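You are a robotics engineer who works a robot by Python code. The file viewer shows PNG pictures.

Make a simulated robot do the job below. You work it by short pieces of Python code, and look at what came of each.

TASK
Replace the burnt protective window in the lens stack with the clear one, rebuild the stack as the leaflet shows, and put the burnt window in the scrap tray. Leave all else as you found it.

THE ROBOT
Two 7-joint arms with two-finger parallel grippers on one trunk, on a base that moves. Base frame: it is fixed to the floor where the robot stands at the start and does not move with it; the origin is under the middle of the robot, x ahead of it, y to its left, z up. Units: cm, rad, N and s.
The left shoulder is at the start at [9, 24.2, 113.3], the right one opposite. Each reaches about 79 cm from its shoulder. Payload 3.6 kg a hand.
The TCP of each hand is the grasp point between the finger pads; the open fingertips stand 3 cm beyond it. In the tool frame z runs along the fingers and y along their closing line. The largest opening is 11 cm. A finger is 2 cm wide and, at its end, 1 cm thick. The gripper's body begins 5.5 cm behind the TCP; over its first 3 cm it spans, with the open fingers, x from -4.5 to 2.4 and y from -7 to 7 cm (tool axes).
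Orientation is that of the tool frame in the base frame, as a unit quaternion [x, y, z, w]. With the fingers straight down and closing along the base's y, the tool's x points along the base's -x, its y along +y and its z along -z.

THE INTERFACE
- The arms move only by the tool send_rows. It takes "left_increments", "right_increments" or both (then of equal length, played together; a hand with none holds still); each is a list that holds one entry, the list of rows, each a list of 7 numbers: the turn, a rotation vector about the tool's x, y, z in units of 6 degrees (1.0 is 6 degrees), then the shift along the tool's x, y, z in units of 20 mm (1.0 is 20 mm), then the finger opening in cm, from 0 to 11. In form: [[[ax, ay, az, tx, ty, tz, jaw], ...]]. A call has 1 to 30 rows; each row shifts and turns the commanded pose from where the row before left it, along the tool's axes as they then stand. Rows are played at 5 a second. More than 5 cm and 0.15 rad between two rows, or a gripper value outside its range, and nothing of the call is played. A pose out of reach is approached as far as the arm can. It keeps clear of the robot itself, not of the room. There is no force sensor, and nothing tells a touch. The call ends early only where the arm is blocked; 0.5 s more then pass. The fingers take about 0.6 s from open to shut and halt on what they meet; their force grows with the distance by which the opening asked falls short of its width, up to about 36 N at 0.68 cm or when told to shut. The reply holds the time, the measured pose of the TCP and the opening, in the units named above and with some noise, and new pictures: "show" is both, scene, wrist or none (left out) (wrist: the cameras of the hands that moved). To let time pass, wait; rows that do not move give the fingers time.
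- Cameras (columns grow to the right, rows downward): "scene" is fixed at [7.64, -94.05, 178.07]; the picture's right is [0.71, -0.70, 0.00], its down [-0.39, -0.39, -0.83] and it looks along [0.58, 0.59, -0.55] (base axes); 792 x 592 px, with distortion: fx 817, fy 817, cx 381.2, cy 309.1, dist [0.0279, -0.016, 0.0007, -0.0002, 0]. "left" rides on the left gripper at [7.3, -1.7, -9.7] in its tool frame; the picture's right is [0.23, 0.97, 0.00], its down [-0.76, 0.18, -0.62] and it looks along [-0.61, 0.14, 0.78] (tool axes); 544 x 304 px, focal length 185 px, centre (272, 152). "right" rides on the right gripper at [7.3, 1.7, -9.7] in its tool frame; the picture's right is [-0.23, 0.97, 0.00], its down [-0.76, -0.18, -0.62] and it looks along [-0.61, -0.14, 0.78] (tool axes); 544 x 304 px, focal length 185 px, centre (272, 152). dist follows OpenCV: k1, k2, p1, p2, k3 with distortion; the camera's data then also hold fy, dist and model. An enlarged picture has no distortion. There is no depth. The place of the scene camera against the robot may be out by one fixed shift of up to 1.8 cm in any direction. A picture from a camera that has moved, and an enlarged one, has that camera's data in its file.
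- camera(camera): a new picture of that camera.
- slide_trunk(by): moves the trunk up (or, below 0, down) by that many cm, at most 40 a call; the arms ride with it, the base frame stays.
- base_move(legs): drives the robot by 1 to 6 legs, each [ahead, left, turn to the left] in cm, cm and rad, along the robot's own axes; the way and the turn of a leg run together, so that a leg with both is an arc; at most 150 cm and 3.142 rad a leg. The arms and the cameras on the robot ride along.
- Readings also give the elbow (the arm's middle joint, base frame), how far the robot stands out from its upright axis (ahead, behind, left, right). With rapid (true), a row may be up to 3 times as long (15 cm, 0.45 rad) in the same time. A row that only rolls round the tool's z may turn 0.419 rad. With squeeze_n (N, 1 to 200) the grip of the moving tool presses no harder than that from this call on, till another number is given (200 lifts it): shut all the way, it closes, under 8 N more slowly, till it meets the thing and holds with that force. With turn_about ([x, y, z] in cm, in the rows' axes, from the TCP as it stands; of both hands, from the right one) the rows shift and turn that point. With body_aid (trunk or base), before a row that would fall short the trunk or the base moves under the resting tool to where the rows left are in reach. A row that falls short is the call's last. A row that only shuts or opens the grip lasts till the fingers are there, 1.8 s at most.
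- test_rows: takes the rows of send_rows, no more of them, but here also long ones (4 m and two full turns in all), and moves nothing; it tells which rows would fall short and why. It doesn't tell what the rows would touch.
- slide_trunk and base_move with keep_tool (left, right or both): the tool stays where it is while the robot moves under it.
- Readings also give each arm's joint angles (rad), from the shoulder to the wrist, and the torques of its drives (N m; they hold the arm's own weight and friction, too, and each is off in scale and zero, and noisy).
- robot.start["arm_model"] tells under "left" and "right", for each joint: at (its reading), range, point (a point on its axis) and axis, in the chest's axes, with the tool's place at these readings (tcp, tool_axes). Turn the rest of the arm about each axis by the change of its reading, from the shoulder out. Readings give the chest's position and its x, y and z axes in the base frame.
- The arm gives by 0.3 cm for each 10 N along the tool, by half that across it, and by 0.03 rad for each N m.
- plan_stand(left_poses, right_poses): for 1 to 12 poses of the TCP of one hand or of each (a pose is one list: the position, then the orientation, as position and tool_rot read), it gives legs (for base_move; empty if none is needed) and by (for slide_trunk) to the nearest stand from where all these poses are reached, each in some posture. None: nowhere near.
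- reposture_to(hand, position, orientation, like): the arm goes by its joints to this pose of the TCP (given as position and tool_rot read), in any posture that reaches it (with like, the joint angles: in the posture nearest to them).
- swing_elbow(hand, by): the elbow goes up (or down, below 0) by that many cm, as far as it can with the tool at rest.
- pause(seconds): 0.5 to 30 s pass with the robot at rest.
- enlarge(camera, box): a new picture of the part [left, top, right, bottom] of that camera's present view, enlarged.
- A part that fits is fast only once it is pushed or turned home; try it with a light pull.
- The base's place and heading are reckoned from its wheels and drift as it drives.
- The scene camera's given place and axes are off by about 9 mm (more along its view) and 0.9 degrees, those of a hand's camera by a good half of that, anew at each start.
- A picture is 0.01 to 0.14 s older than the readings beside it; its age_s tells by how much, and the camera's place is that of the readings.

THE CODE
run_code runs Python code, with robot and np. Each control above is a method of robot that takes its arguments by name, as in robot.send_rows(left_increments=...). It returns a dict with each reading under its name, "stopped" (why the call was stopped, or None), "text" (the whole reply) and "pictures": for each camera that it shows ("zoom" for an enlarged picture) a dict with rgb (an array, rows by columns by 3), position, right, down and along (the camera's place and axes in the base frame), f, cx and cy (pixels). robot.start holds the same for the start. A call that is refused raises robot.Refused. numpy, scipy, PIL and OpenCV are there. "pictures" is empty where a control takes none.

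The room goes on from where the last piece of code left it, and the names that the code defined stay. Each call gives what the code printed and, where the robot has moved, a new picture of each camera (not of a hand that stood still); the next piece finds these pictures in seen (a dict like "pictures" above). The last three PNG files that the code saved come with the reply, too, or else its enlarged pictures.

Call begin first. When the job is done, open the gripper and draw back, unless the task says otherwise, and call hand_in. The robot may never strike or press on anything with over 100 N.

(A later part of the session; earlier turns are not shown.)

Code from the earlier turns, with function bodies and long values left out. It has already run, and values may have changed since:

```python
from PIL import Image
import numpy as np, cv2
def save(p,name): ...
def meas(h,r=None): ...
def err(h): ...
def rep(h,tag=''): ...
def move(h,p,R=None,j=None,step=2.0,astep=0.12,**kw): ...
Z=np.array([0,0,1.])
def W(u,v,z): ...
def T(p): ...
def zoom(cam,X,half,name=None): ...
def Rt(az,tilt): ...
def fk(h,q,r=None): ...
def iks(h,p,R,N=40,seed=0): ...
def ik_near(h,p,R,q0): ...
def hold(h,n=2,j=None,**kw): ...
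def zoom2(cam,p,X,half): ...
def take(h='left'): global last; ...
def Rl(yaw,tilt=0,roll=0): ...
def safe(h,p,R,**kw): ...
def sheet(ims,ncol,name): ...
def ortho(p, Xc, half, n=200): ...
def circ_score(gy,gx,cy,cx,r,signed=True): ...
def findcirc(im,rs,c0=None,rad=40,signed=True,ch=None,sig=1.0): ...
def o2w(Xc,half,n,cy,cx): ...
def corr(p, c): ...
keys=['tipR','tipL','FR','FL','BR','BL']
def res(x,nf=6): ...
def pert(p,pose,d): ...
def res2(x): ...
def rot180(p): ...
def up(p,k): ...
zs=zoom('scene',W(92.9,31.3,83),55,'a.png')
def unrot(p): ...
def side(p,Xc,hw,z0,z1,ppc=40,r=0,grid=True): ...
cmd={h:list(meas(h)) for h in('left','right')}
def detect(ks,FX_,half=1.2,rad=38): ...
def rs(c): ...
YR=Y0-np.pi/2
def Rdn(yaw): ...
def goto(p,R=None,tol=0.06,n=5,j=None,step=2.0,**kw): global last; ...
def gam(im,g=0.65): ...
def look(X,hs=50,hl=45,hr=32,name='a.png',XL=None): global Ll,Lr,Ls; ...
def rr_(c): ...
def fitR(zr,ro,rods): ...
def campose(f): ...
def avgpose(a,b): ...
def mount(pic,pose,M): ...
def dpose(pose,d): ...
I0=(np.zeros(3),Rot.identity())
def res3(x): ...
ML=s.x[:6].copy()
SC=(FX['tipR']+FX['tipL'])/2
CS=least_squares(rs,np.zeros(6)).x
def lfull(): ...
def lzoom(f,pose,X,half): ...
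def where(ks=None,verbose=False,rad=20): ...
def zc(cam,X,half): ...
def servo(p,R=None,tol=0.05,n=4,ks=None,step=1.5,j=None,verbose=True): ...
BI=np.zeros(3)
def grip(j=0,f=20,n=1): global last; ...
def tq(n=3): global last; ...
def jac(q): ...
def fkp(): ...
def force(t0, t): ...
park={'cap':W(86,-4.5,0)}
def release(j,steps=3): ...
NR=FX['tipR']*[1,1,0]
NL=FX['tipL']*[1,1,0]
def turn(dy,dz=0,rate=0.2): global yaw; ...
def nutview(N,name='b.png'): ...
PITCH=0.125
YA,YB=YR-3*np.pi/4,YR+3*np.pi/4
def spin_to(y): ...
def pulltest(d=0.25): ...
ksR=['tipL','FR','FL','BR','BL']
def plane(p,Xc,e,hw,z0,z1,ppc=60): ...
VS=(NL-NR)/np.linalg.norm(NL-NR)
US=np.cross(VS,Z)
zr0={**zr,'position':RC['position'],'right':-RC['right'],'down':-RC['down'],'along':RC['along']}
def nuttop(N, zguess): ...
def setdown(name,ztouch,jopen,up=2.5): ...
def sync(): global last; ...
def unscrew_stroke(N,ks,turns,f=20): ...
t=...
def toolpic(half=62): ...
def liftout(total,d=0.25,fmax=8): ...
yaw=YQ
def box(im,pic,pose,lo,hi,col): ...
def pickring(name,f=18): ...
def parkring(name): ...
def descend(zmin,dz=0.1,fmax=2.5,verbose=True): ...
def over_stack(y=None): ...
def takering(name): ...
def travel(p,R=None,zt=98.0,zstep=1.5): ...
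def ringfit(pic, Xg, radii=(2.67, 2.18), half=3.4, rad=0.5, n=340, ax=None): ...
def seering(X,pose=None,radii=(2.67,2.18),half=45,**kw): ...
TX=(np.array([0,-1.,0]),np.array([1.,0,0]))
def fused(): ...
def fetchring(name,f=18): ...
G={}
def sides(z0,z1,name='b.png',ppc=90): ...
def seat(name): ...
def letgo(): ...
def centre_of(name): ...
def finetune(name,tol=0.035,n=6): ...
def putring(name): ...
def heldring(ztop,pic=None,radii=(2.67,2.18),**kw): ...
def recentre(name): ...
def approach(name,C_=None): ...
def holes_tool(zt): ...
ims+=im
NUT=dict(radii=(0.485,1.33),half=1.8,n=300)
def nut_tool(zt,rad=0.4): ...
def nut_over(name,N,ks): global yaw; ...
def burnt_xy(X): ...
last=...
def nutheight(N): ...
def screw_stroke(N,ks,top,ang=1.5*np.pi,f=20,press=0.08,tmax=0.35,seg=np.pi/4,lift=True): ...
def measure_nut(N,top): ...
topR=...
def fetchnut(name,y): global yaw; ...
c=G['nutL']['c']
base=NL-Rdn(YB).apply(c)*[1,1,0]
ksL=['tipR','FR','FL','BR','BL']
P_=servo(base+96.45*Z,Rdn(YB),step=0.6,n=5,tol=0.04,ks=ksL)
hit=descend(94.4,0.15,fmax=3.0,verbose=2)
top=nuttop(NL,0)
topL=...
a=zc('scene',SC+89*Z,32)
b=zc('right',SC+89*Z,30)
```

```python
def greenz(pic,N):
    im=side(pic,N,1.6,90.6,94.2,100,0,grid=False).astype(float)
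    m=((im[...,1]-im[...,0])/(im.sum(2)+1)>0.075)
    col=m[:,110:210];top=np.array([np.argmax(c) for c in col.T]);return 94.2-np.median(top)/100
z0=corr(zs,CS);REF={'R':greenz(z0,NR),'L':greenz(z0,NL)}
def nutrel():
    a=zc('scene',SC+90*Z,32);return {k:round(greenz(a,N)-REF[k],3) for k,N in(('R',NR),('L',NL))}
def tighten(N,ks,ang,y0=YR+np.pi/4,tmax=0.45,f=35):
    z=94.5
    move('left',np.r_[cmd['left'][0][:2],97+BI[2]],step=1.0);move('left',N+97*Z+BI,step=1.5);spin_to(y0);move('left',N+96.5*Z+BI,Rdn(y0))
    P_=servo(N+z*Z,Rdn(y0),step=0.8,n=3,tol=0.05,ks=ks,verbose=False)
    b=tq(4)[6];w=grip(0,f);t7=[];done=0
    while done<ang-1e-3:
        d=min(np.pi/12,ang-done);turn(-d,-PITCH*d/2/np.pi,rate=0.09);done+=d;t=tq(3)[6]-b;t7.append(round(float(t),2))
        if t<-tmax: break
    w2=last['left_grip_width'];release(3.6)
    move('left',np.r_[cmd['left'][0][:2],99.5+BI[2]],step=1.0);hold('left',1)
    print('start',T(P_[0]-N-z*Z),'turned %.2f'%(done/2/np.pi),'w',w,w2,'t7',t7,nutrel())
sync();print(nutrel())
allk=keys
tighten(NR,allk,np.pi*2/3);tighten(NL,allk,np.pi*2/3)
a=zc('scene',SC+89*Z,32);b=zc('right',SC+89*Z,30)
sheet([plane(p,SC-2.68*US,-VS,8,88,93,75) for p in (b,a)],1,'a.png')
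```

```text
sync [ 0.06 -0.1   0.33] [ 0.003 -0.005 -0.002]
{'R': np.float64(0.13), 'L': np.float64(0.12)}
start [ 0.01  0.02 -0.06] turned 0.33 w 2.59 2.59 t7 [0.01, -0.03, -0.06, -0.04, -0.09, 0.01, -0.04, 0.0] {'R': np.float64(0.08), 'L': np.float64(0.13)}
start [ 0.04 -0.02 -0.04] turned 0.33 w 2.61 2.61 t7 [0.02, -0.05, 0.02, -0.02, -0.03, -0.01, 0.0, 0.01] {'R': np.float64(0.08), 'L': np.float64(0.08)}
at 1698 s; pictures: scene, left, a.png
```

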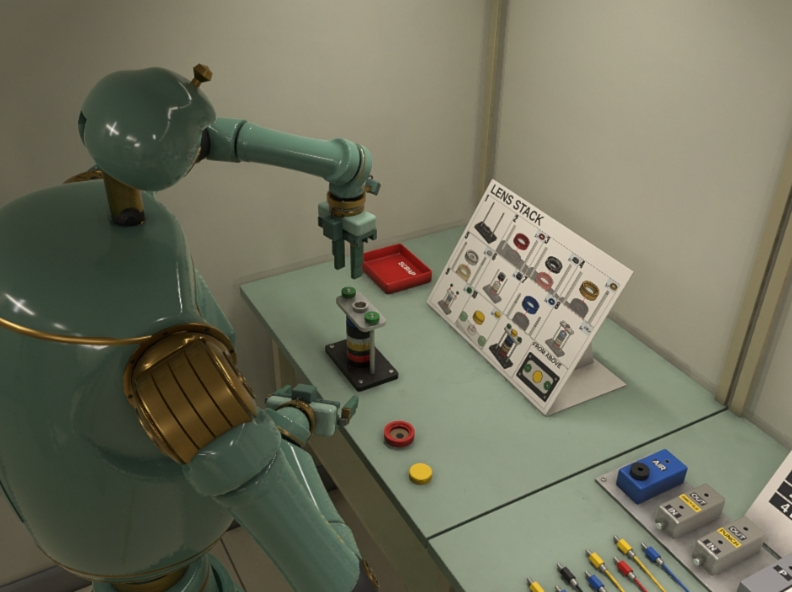

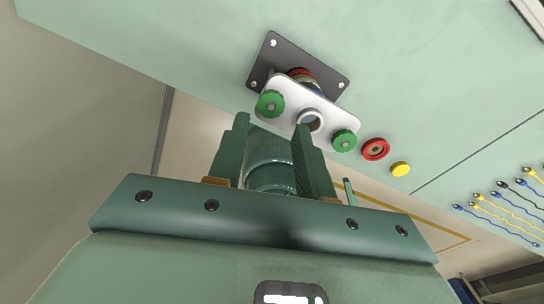

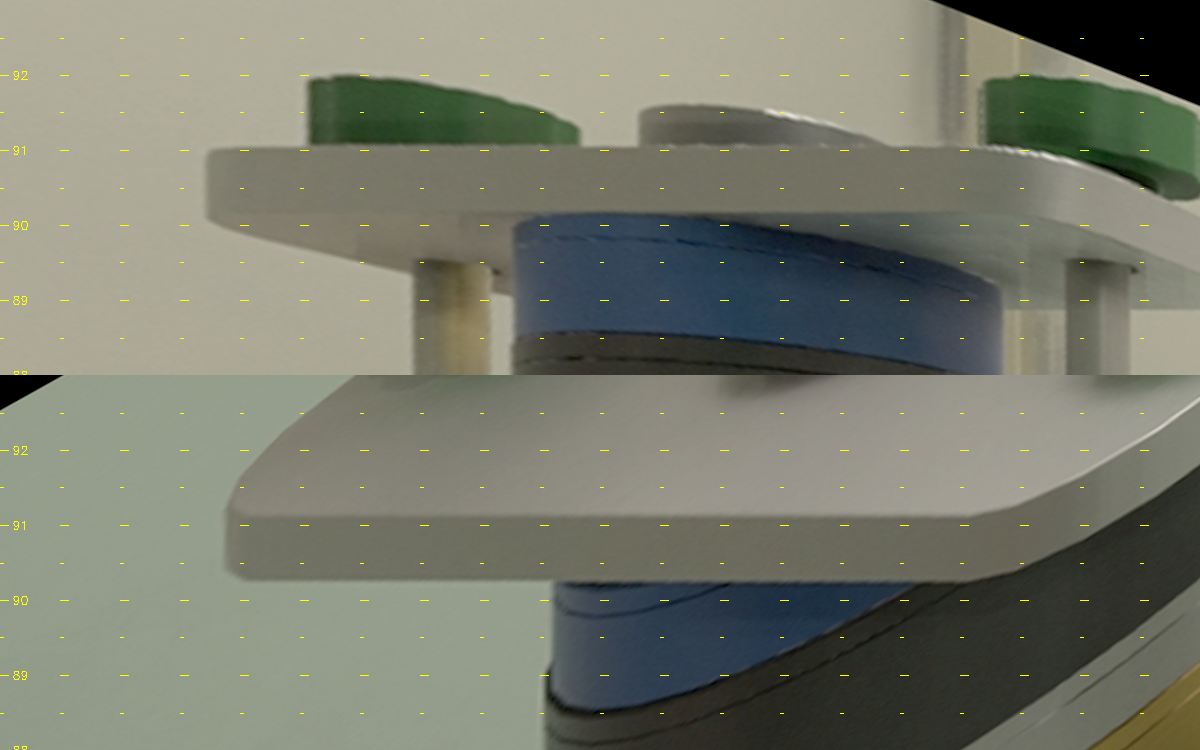

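```python
tighten(NR,allk,np.pi*2/3);tighten(NL,allk,np.pi*2/3)
a=zc('scene',SC+89*Z,32);b=zc('right',SC+89*Z,30)
sheet([plane(p,SC-2.68*US,-VS,8,88,93,75) for p in (b,a)],1,'a.png')
```

```text
start [-0.01 -0.05  0.02] turned 0.33 w 2.6 2.6 t7 [-0.05, -0.01, -0.01, 0.06, 0.02, 0.03, 0.02, 0.01] {'R': np.float64(0.04), 'L': np.float64(0.09)}
start [-0.01  0.03  0.01] turned 0.33 w 2.62 2.62 t7 [-0.08, -0.04, 0.0, 0.02, -0.01, -0.04, -0.01, 0.0] {'R': np.float64(0.04), 'L': np.float64(0.04)}
at 1759 s; pictures: scene, a.png
```

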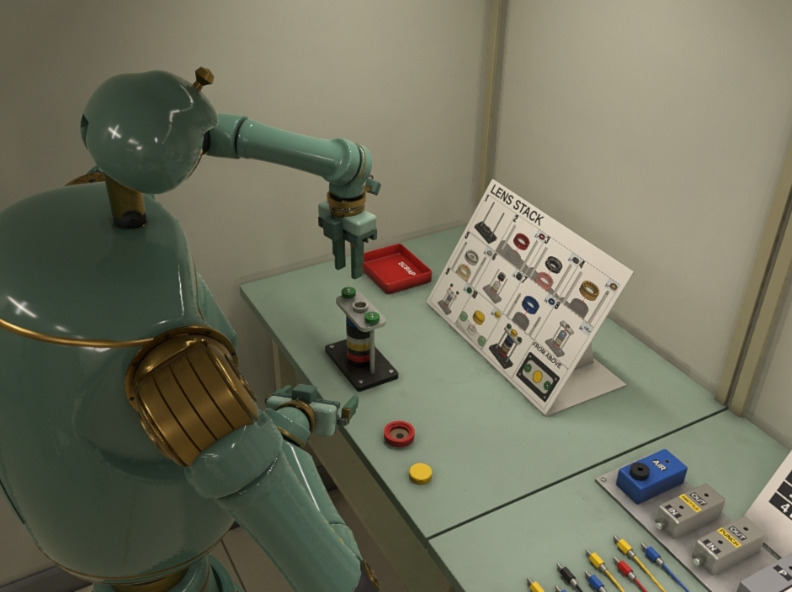

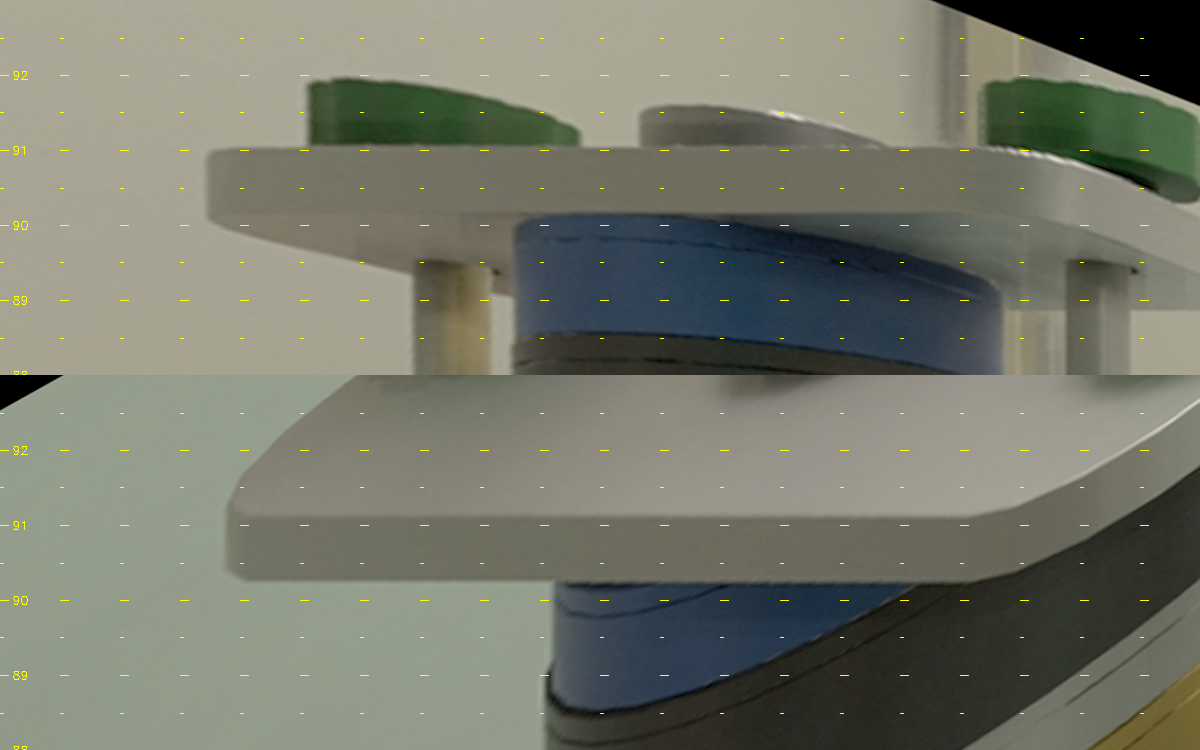

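```python
for i in range(2):
    tighten(NR,allk,np.pi/3,y0=YR+np.pi/6);tighten(NL,allk,np.pi/3,y0=YR+np.pi/6)
a=zc('scene',SC+89*Z,32);b=zc('right',SC+89*Z,30)
sheet([plane(p,SC-2.68*US,-VS,8,88,93,75) for p in (b,a)],1,'a.png')
```

```text
start [-0.07 -0.01 -0.05] turned 0.17 w 2.69 2.69 t7 [-0.06, -0.03, -0.1, -0.09] {'R': np.float64(0.02), 'L': np.float64(0.05)}
start [ 0.03 -0.01 -0.02] turned 0.17 w 2.7 2.7 t7 [0.01, 0.01, -0.03, 0.01] {'R': np.float64(0.025), 'L': np.float64(0.02)}
start [-0.04  0.05 -0.01] turned 0.17 w 2.67 2.67 t7 [0.01, -0.05, -0.07, -0.06] {'R': np.float64(0.005), 'L': np.float64(0.03)}
start [-0.04  0.06 -0.01] turned 0.17 w 2.69 2.69 t7 [-0.14, -0.1, -0.12, -0.09] {'R': np.float64(0.01), 'L': np.float64(0.01)}
at 1849 s; pictures: scene, left, a.png
```

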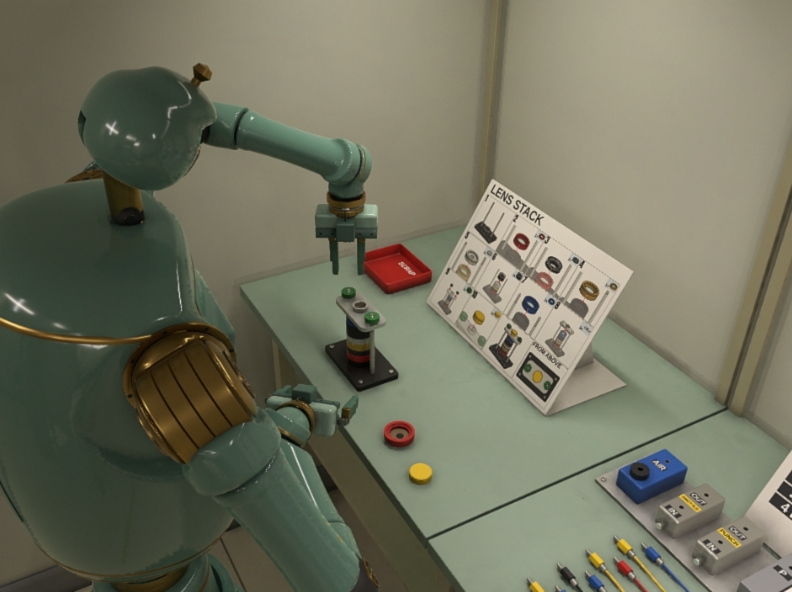

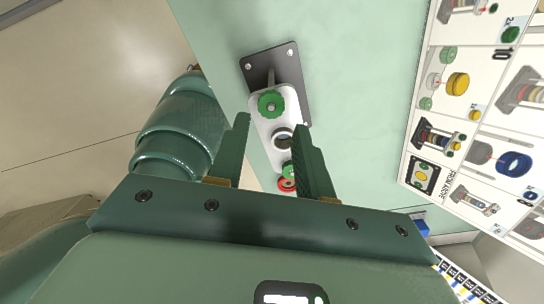

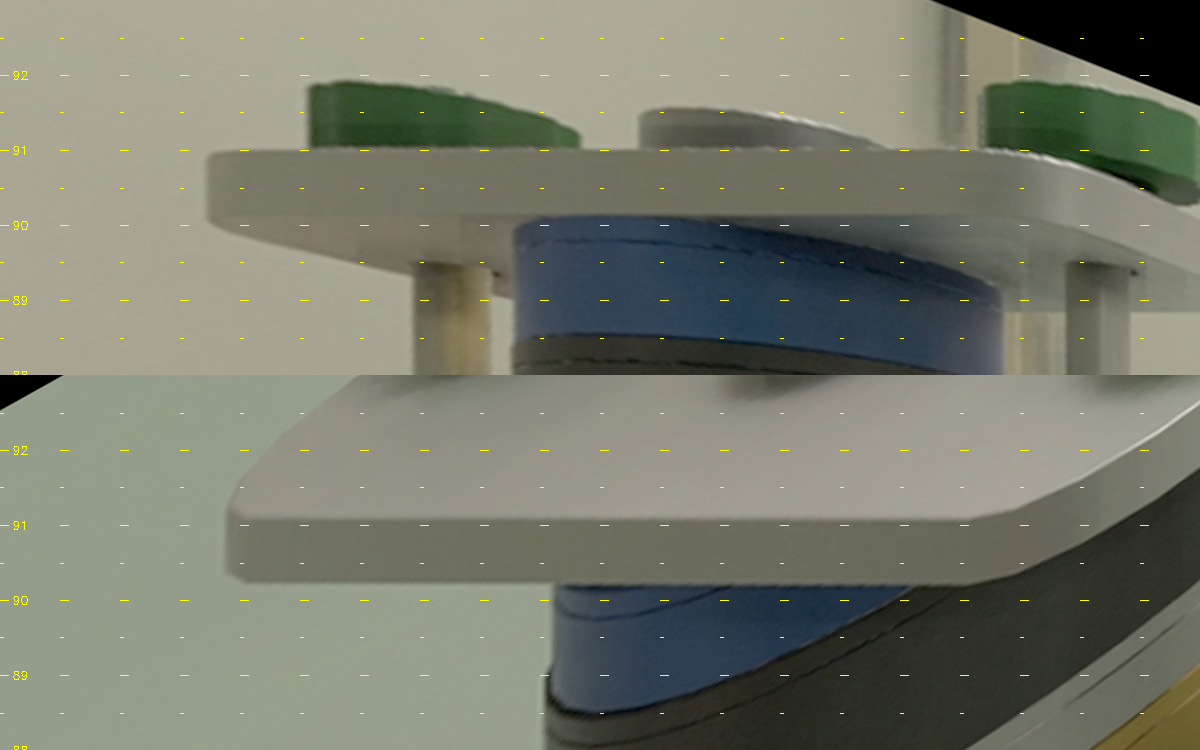

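```python
tighten(NR,allk,np.pi/4,y0=YR+np.pi/6,tmax=0.3);tighten(NL,allk,np.pi/4,y0=YR+np.pi/6,tmax=0.3)
a=zc('scene',SC+89*Z,32);b=zc('right',SC+89*Z,30)
sheet([plane(p,SC-2.68*US,-VS,8,88,93,75) for p in (b,a)],1,'a.png')
```

```text
start [-0.01  0.02 -0.03] turned 0.12 w 2.68 2.68 t7 [-0.05, -0.07, -0.07] {'R': np.float64(0.01), 'L': np.float64(0.01)}
start [ 0.04 -0.04 -0.02] turned 0.12 w 2.67 2.67 t7 [-0.11, -0.08, -0.18] {'R': np.float64(0.01), 'L': np.float64(0.01)}
at 1889 s; pictures: scene, left, a.png
```

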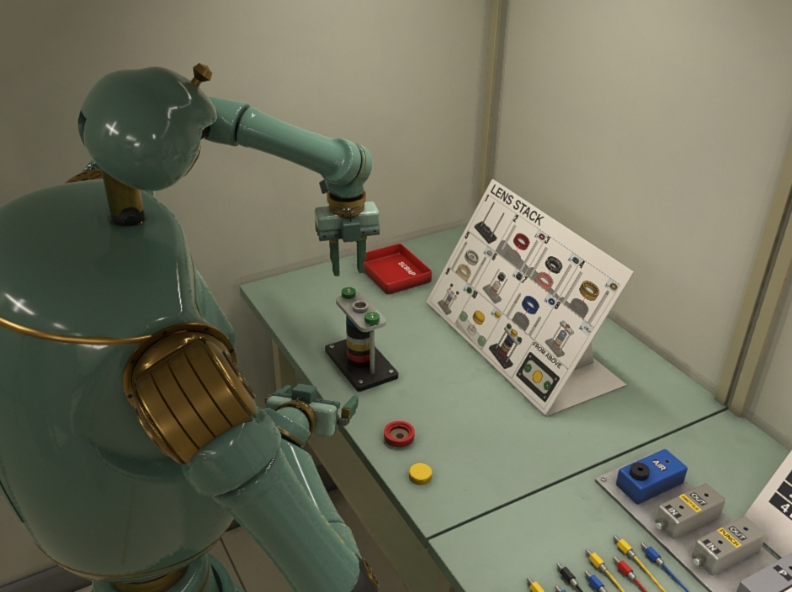

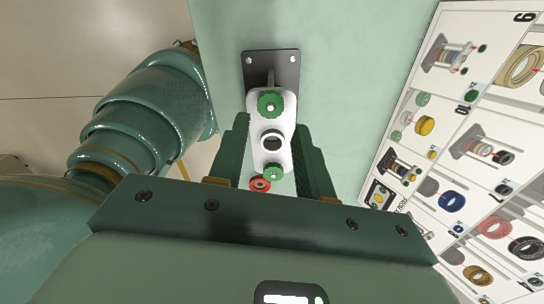

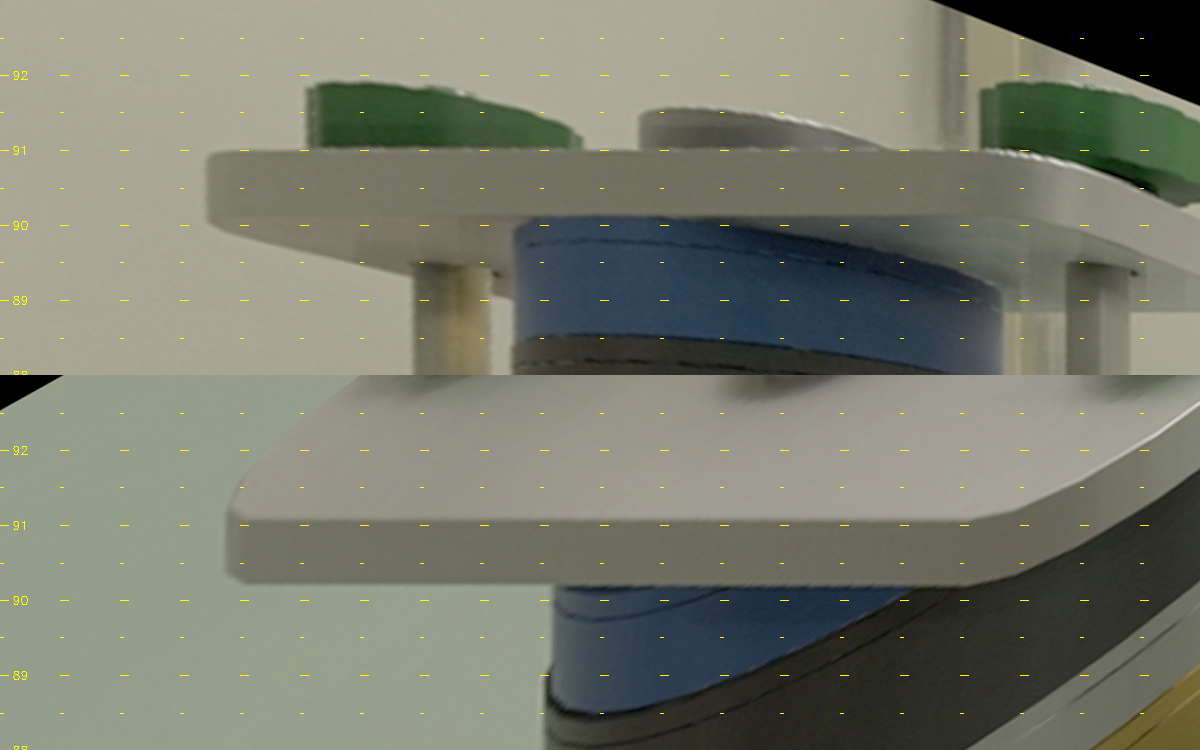

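```python
def greenz(pic,N):
    im=side(pic,N,1.7,90.2,93.8,200,0,grid=False).astype(float)
    g=np.clip(((im[...,1]-im[...,0])/(im.sum(2)+1)-0.05)/0.04,0,1)[:,140:540]
    return 93.8-(1-g[:150].clip(0,1)).sum(0).mean()/200
def edge(pic,N):
    im=side(pic,N,1.0,92.7,93.9,200,0,grid=False).astype(float)
    g=(im[...,1]-im[...,0])/(im.sum(2)+1);top=np.argmax(g>0.075,0);return 93.9-top.mean()/200
REF={'R':edge(z0,NR),'L':edge(z0,NL)}
def nutrel():
    a=zc('scene',SC+90*Z,32);return {k:round(float(edge(a,N)-REF[k]),3) for k,N in(('R',NR),('L',NL))}
def lobe():
    f=mount(robot.camera(camera='left')['pictures']['left'],I0,ML);X=np.array([0,0,2.05]);z_=mount(zoom2('left',f,X,26),I0,ML)
    return ringfit(z_,X,rad=.2,ax=TX,**NUT)[2]
def tighten(N,ks,ang,y0=YR+np.pi/6,tmax=0.3,f=35):
    z=94.47
    move('left',np.r_[cmd['left'][0][:2],97+BI[2]],step=1.0);move('left',N+97*Z+BI,step=1.5);spin_to(y0);move('left',N+96.5*Z+BI,Rdn(y0))
    P_=servo(N+z*Z,Rdn(y0),step=0.8,n=3,tol=0.05,ks=ks,verbose=False)
    b=tq(6)[6];w=grip(0,f);t7=[];done=0;ims.append(lobe())
    while done<ang-1e-3:
        d=min(np.pi/18,ang-done);turn(-d,-PITCH*d/2/np.pi,rate=0.09);done+=d;t=(last['left_joint torques'][6]+3*tq(3)[6])/4-b;t7.append(round(float(t),2))
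        if t<-tmax: break
    ims.append(lobe());w2=last['left_grip_width'];release(3.6)
    move('left',np.r_[cmd['left'][0][:2],99.5+BI[2]],step=1.0);hold('left',1)
    print('turned %.2f'%(done/2/np.pi),'b',b,'w',w,w2,'t7',t7,nutrel())
print(nutrel());ims=[]
tighten(NR,allk,np.pi/3);tighten(NL,allk,np.pi/3)
sheet(ims,4,'a.png')
```

```text
{'R': -0.001, 'L': -0.005}
turned 0.14 b 0.06 w 2.61 2.63 t7 [-0.16, -0.18, -0.19, -0.21, -0.45] {'R': -0.022, 'L': 0.001}
turned 0.08 b 0.05 w 2.62 2.68 t7 [-0.15, -0.17, -0.42] {'R': -0.018, 'L': -0.011}
at 1933 s; pictures: scene, left, a.png
```

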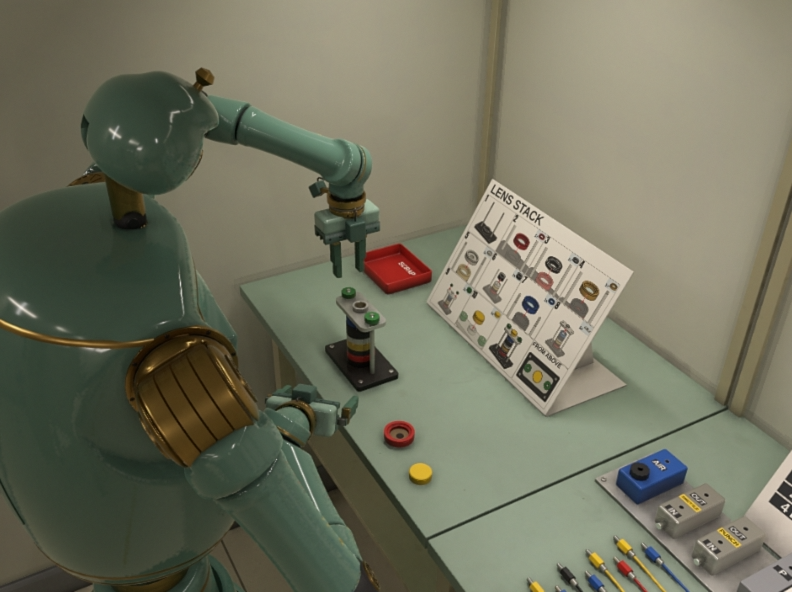

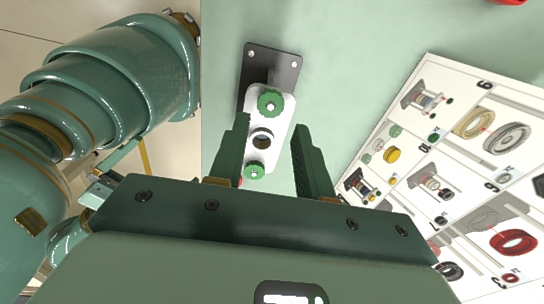

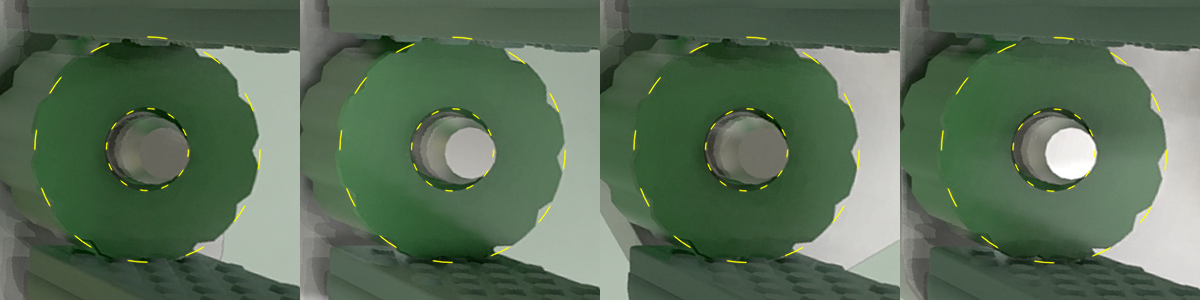

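```python
ims=[];tighten(NR,allk,np.pi/6,tmax=0.33)
spin_to(YR);sync();move('left',cmd['left'][0],Rdn(YR));hold('left',2,j=5.0)
a=zc('scene',park['cap']+79*Z,30);c,sc,im=ringfit(a,park['cap']+79.3*Z,radii=(1.72,),half=2.6,rad=0.8);print('cap by scene',T(c),sc);ims=[im]
CAP=dict(radii=(1.72,),half=2.6,n=340)
def cap_tool(zt,rad=0.5):
    f=mount(robot.camera(camera='left')['pictures']['left'],I0,ML);X=np.array([0,0,zt]);z_=mount(zoom2('left',f,X,34),I0,ML)
    return ringfit(z_,X,rad=rad,ax=TX,**CAP)
if np.linalg.norm((c-park['cap'])[:2])>0.6: raise RuntimeError('cap moved')
travel(park['cap']+83.6*Z+BI)
pose=fused();c,sc,im=cap_tool(pose[0][2]-79.27);ims.append(im);print(T(pose[0]),c,sc)
sheet(ims,2,'a.png')
```

```text
turned 0.06 b 0.08 w 2.67 2.66 t7 [-0.07, -0.44] {'R': -0.02, 'L': -0.007}
sync [0.04 0.19 0.55] [-0.     0.003 -0.   ]
cap by scene [86.09 -4.62 79.3 ] 1.02
[85.79 -4.68 83.56] [0.054 0.153 4.29 ] 1.004
at 1960 s; pictures: scene, left, a.png
```

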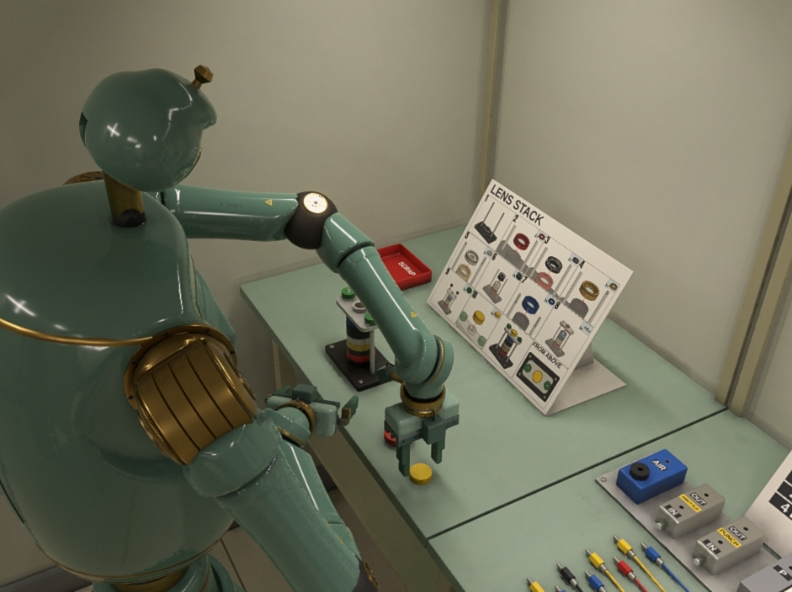

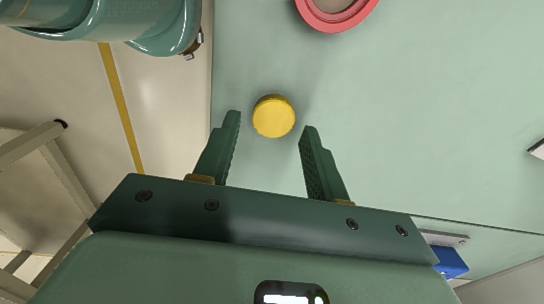

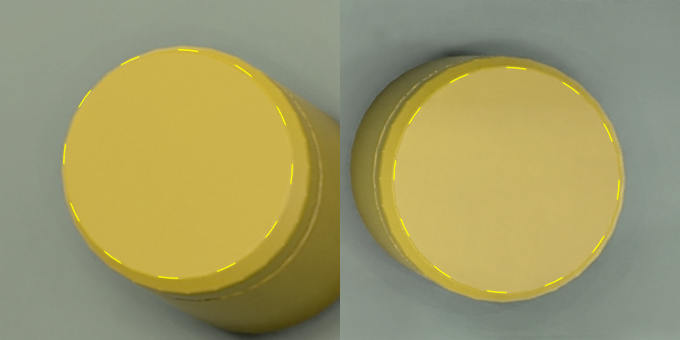

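```python
ims=[]
for zz in (83.6,81.15,81.15):
    move('left',np.array([cmd['left'][0][0],cmd['left'][0][1],zz+BI[2]]),step=0.8);hold('left',3)
    pose=fused();zt=(pose[0][2]+zz)/2-79.28;c,sc,im=cap_tool(zt);d=pose[1].apply(c)*[1,1,0];print(pose[0][2],c,sc)
    if np.linalg.norm(d)>0.5: raise RuntimeError('off')
    if np.linalg.norm(d)>0.04: move('left',cmd['left'][0]+d);hold('left',2)
w=grip(0,20);move('left',cmd['left'][0]+1.5*Z,step=0.5);hold('left',2)
c,sc,im=cap_tool(zt);print('w',w,c,sc)
travel(SC+98*Z+BI);move('left',cmd['left'][0],Rdn(YR))
P_=servo(SC+98*Z,Rdn(YR),n=1)
bc,bs,bim,_=seering(SC+92.05*Z,P_,radii=(1.47,1.13),half=30);print('boss',T(bc-SC),bs)
cc=c;base=(SC+W(0.04,-0.02,0))-Rdn(YR).apply(c)*[1,1,0]
P_=servo(base+(92.05+0.35+1.39+c[2])*Z,Rdn(YR),step=0.6,n=5,tol=0.04)
a=zc('scene',SC+92.5*Z,26);b=zc('right',SC+92.5*Z,26)
sheet([side(a,SC,2.8,90.5,95,110),side(b,SC,2.8,90.5,95,110)],2,'b.png');sheet([im,bim],2,'a.png')
```

```text
83.56449701809402 [0.044 0.149 4.302] 1.004
81.13153120203233 [-0.13  -0.003  1.861] 1.02
81.1041123508783 [-0.052  0.011  1.847] 1.02
w 3.73 [0.031 0.025 1.847] 1.02
servo 1 at [90.91 27.24 98.04] err [0.05 0.09 0.04] rot [-0.002  0.003  0.001] bias [ 0.03 -0.04 -0.01]
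boss [ 0.04  0.02 92.05] 1.02
servo 4 at [90.85 27.12 95.61] err [-0.03  0.03 -0.03] rot [-0.003  0.003  0.001] bias [ 0.05 -0.06  0.06]
at 1985 s; pictures: scene, left, b.png, a.png
```

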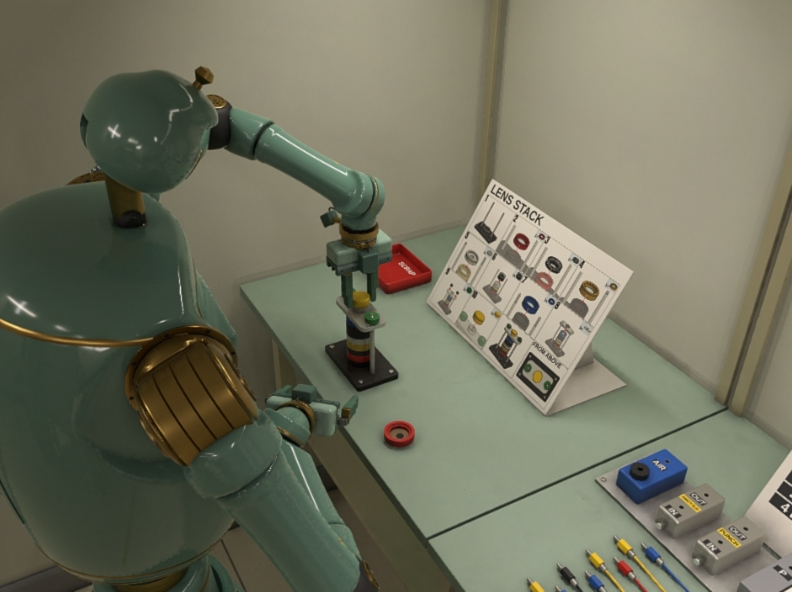

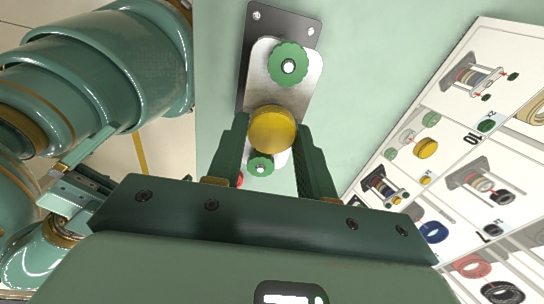

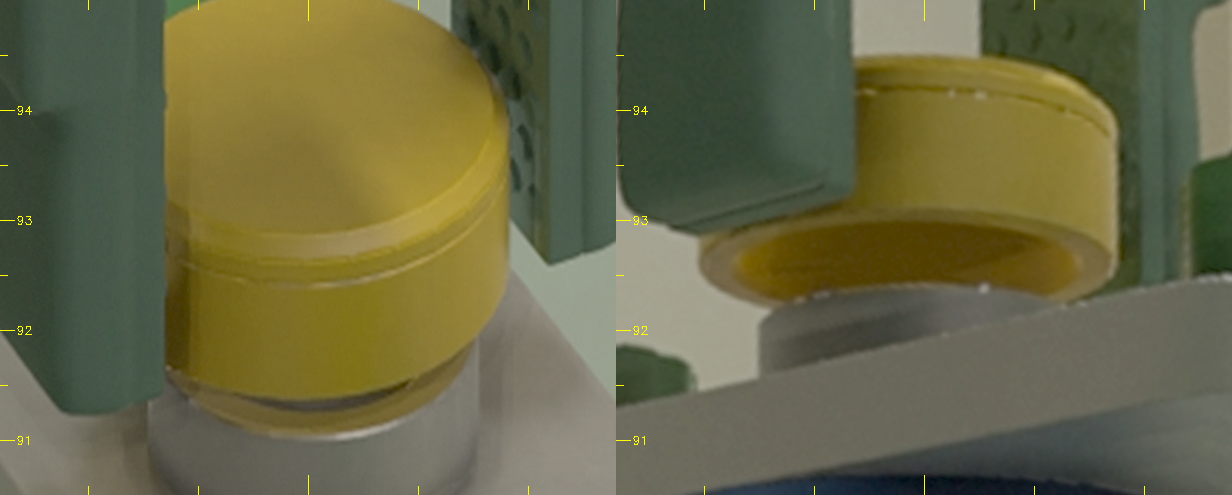

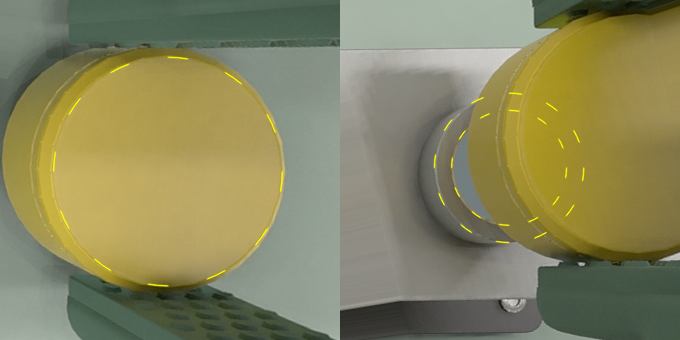

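```python
base=base+W(0.0,-0.15,0)
P_=servo(base+95.4*Z,Rdn(YR),step=0.6,n=5,tol=0.04)
a=zc('scene',SC+92.5*Z,26);b=zc('right',SC+92.5*Z,26)
sheet([side(a,SC,2.8,90.5,95,110),side(b,SC,2.8,90.5,95,110)],2,'b.png')
```

```text
servo 2 at [90.84 26.93 95.42] err [-0.03 -0.02  0.02] rot [-0.002  0.003  0.001] bias [ 0.01 -0.05  0.03]
at 1989 s; pictures: scene, b.png
```

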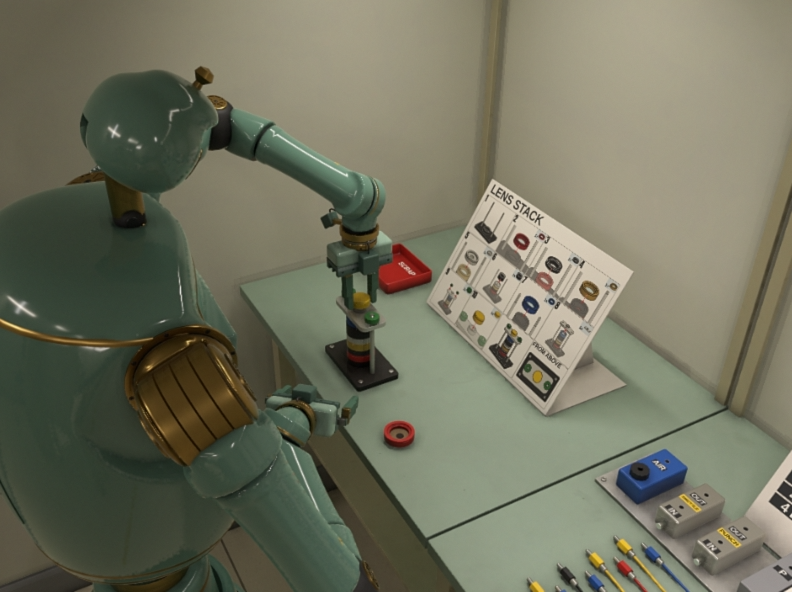

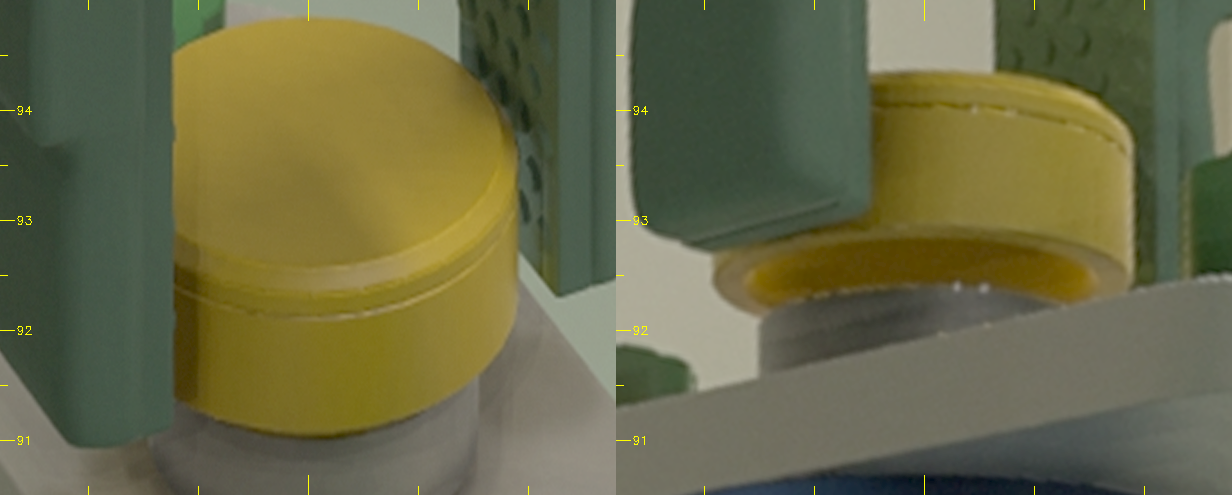

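```python
hit=descend(93.75,0.12,fmax=4.0,verbose=2);P_=where();print(hit,T(P_[0]))
if hit and P_[0][2]<94.25:
    move('left',cmd['left'][0]+0.12*Z);hold('left',1);release(5.0,4);move('left',cmd['left'][0]+5*Z,step=0.8);hold('left',1)
a=zc('scene',SC+90*Z,32)
sheet([side(z0,SC,3,89,95,100,1.87),side(a,SC,3,89,95,100,1.87)],2,'b.png');save({'rgb':gam(a['rgb'])},'a.png')
```

```text
95.18 lag -0.04 F [ 0.4 -0.6 -0.2] | 95.06 lag 0.03 F [ 0.8 -0.6  1. ] | 94.94 lag 0.17 F [-0.5  0.2  3.7] | 94.82 lag 0.22 F [-0.8  0.2  6.2]
True [90.77 26.87 95.07]
at 1995 s; pictures: scene, left, b.png, a.png
```

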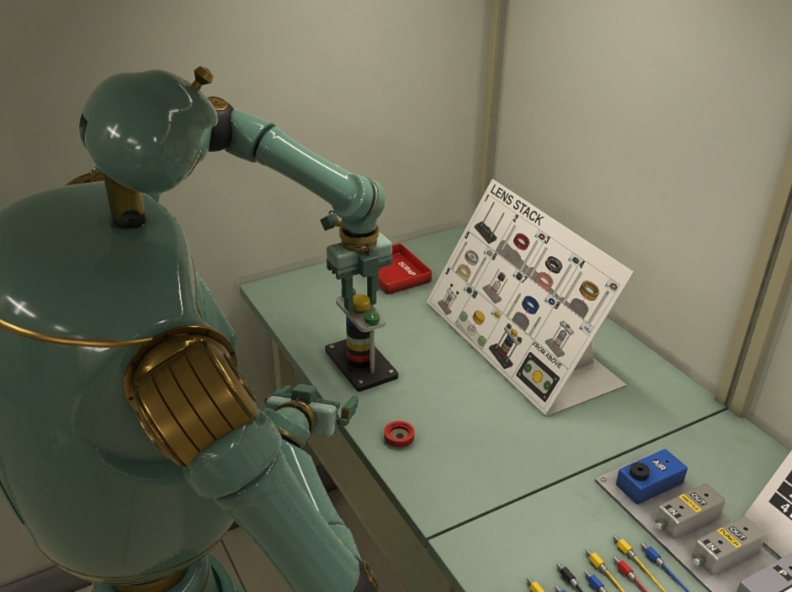

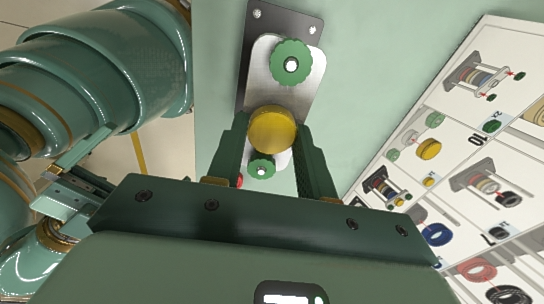

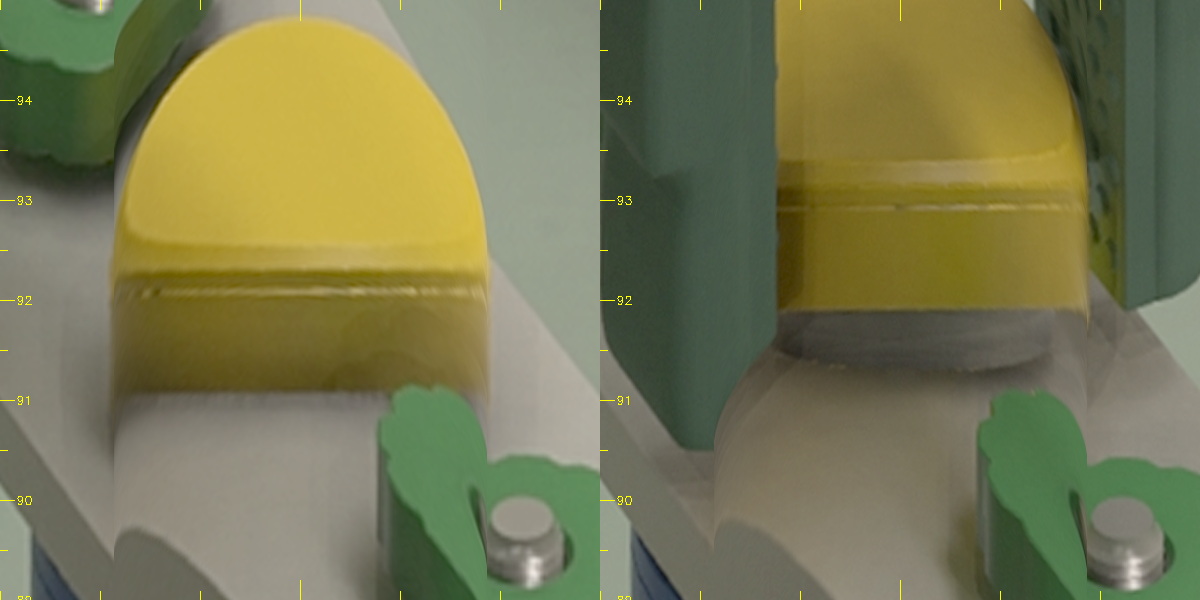

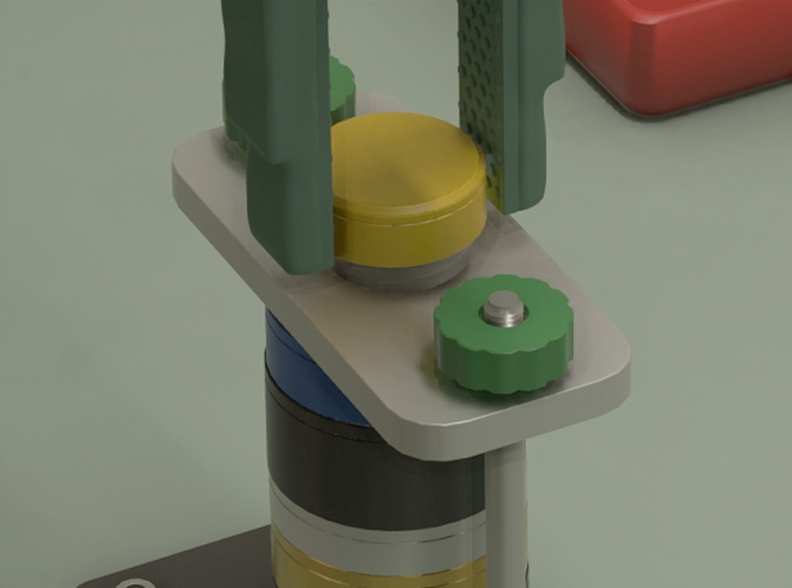

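```python
move('left',cmd['left'][0]+0.4*Z);hold('left',1)
c2,sc,im=cap_tool(1.66);print(c2,sc)
base=W(90.89,27.03,0)
P_=servo(base+95.2*Z,Rdn(YR),step=0.6,n=6,tol=0.035)
hit=descend(93.75,0.12,fmax=3.5,verbose=2);P_=where();print(hit,T(P_[0]))
if hit and P_[0][2]<94.25:
    move('left',cmd['left'][0]+0.12*Z);hold('left',1);release(5.0,4);move('left',cmd['left'][0]+5*Z,step=0.8);hold('left',1)
a=zc('scene',SC+90*Z,32)
sheet([side(z0,SC,3,89,95,100,1.87),side(a,SC,3,89,95,100,1.87)],2,'b.png');save({'rgb':gam(a['rgb'])},'a.png')
```

```text
[ 0.127 -0.003  1.66 ] 1.016
servo 6 at [90.87 27.08 95.23] err [-0.02  0.05  0.03] rot [-0.003  0.003  0.001] bias [ 0.04 -0.09  0.07]
94.99 lag -0.03 F [ 0.  -0.1 -0.2] | 94.87 lag 0.16 F [ 0.  -0.2 -0.7] | 94.75 lag 0.16 F [-0.2 -0.2 -0.7] | 94.63 lag 0.19 F [ 0.2  0.2 -0.4] | 94.51 lag 0.11 F [ 0.1 -0.2 -0.5] | 94.39 lag 0.14 F [-0.3  0.3 -0.3] | 94.27 lag 0.09 F [ 1.6 -1.9  1.2] | 94.15 lag 0.09 F [ 2.2 -2.1  1. ] | 94.03 lag 0.13 F [ 2.  -1.8  1.7] | 93.91 lag 0.26 F [ 1.1 -1.4  5.6]
True [90.85 27.07 94.08]
at 2022 s; pictures: scene, left, b.png, a.png
```

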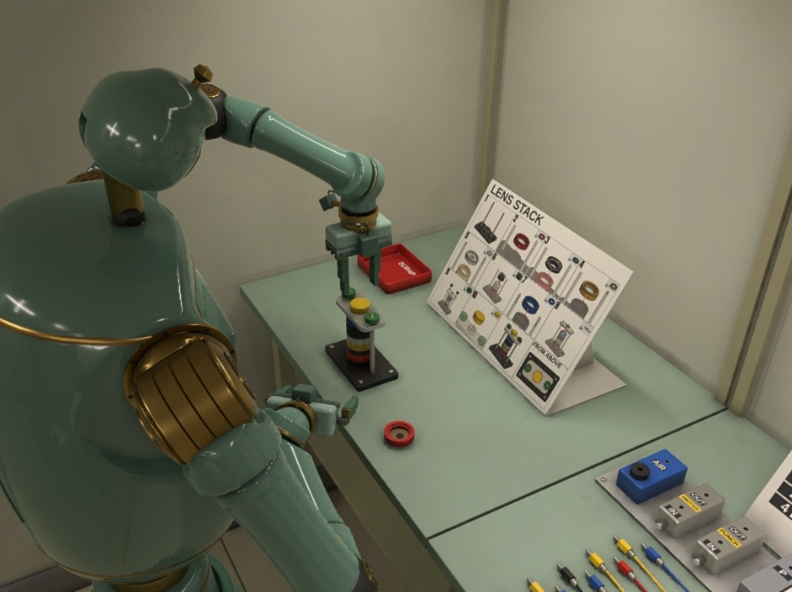

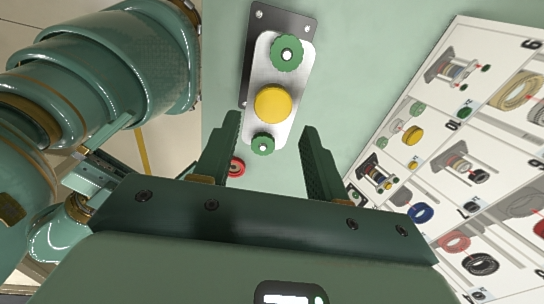

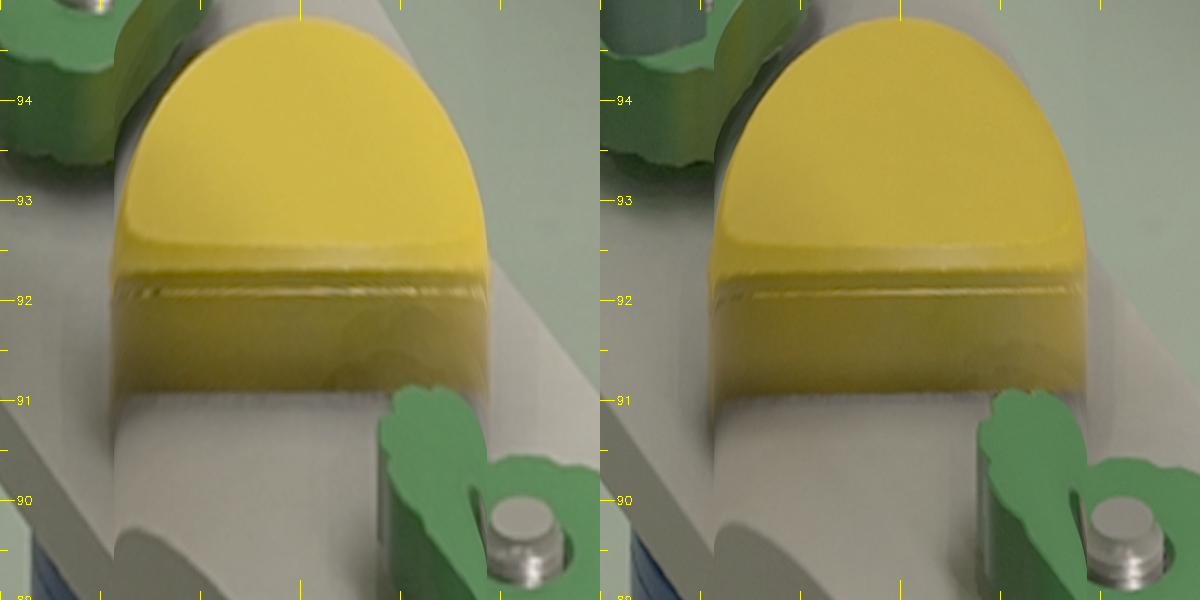

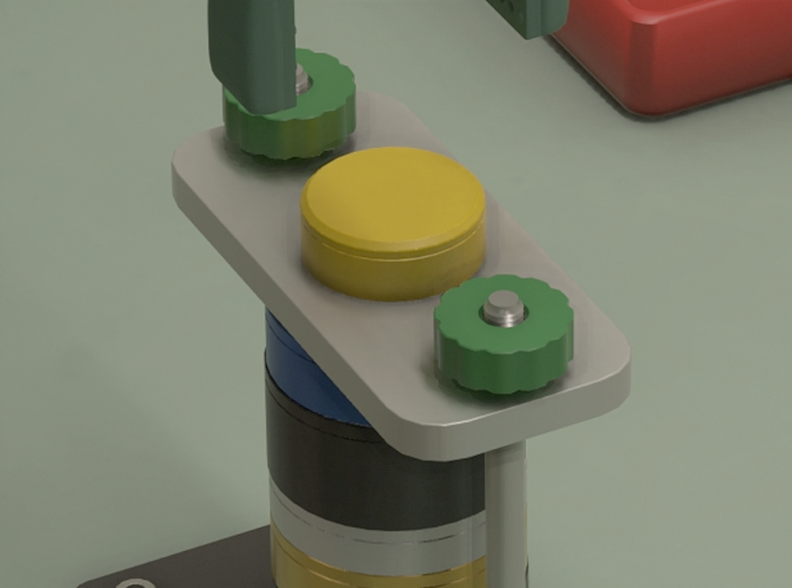

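```python
move('left',cmd['left'][0]+4*Z)
b=zc('right',SC+85.5*Z,52);a=zc('scene',SC+85*Z,48)
sheet([side(z0,SC,3.2,78,92,60,2.67),side(a,SC,3.2,78,92,60,2.67),side(zr0,SC,3.2,78,92,60,2.67),side(b,SC,3.2,78,92,60,2.67)],4,'a.png')
cmd['right']=list(meas('right'))
safe('right',W(73,-2,90),Rt(0.6,1.1));safe('right',W(70,-16,94),Rt(0.2,1.0));rep('right')
Xb,sc,im=burnt_xy(park['burnt']+79.64*Z);print('burnt',T(Xb),sc)
t=zc('scene',W(113,54.5,79),40)
sheet([gam(ortho(t,W(113,54.5,z_),10,500)) for z_ in (78.2,80.4)],2,'b.png')
```

```text
right hand would fall short: row 3, 4, 5, 6, 7, 8 (row 3: joint 4 at its end (1 is at the shoulder); short by 1.4 cm and 0.035 rad; the last pose is in reach with the trunk moved by 10.0 cm; with body_aid the robot looks for a place from which the rows are in reach)
Traceback (most recent call last):
  File "code90", line 5, in <module>
    safe('right',W(73,-2,90),Rt(0.6,1.1));safe('right',W(70,-16,94),Rt(0.2,1.0));rep('right')
                                          ~~~~^^^^^^^^^^^^^^^^^^^^^^^^^^^^^^^^^^
  File "code15", line 22, in safe
    if 'short' in t['text']: print(t['text']);raise RuntimeError('unreachable')
                                              ^^^^^^^^^^^^^^^^^^^^^^^^^^^^^^^^^
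RuntimeError: unreachable
at 2025 s; pictures: scene, right, left, a.png
```

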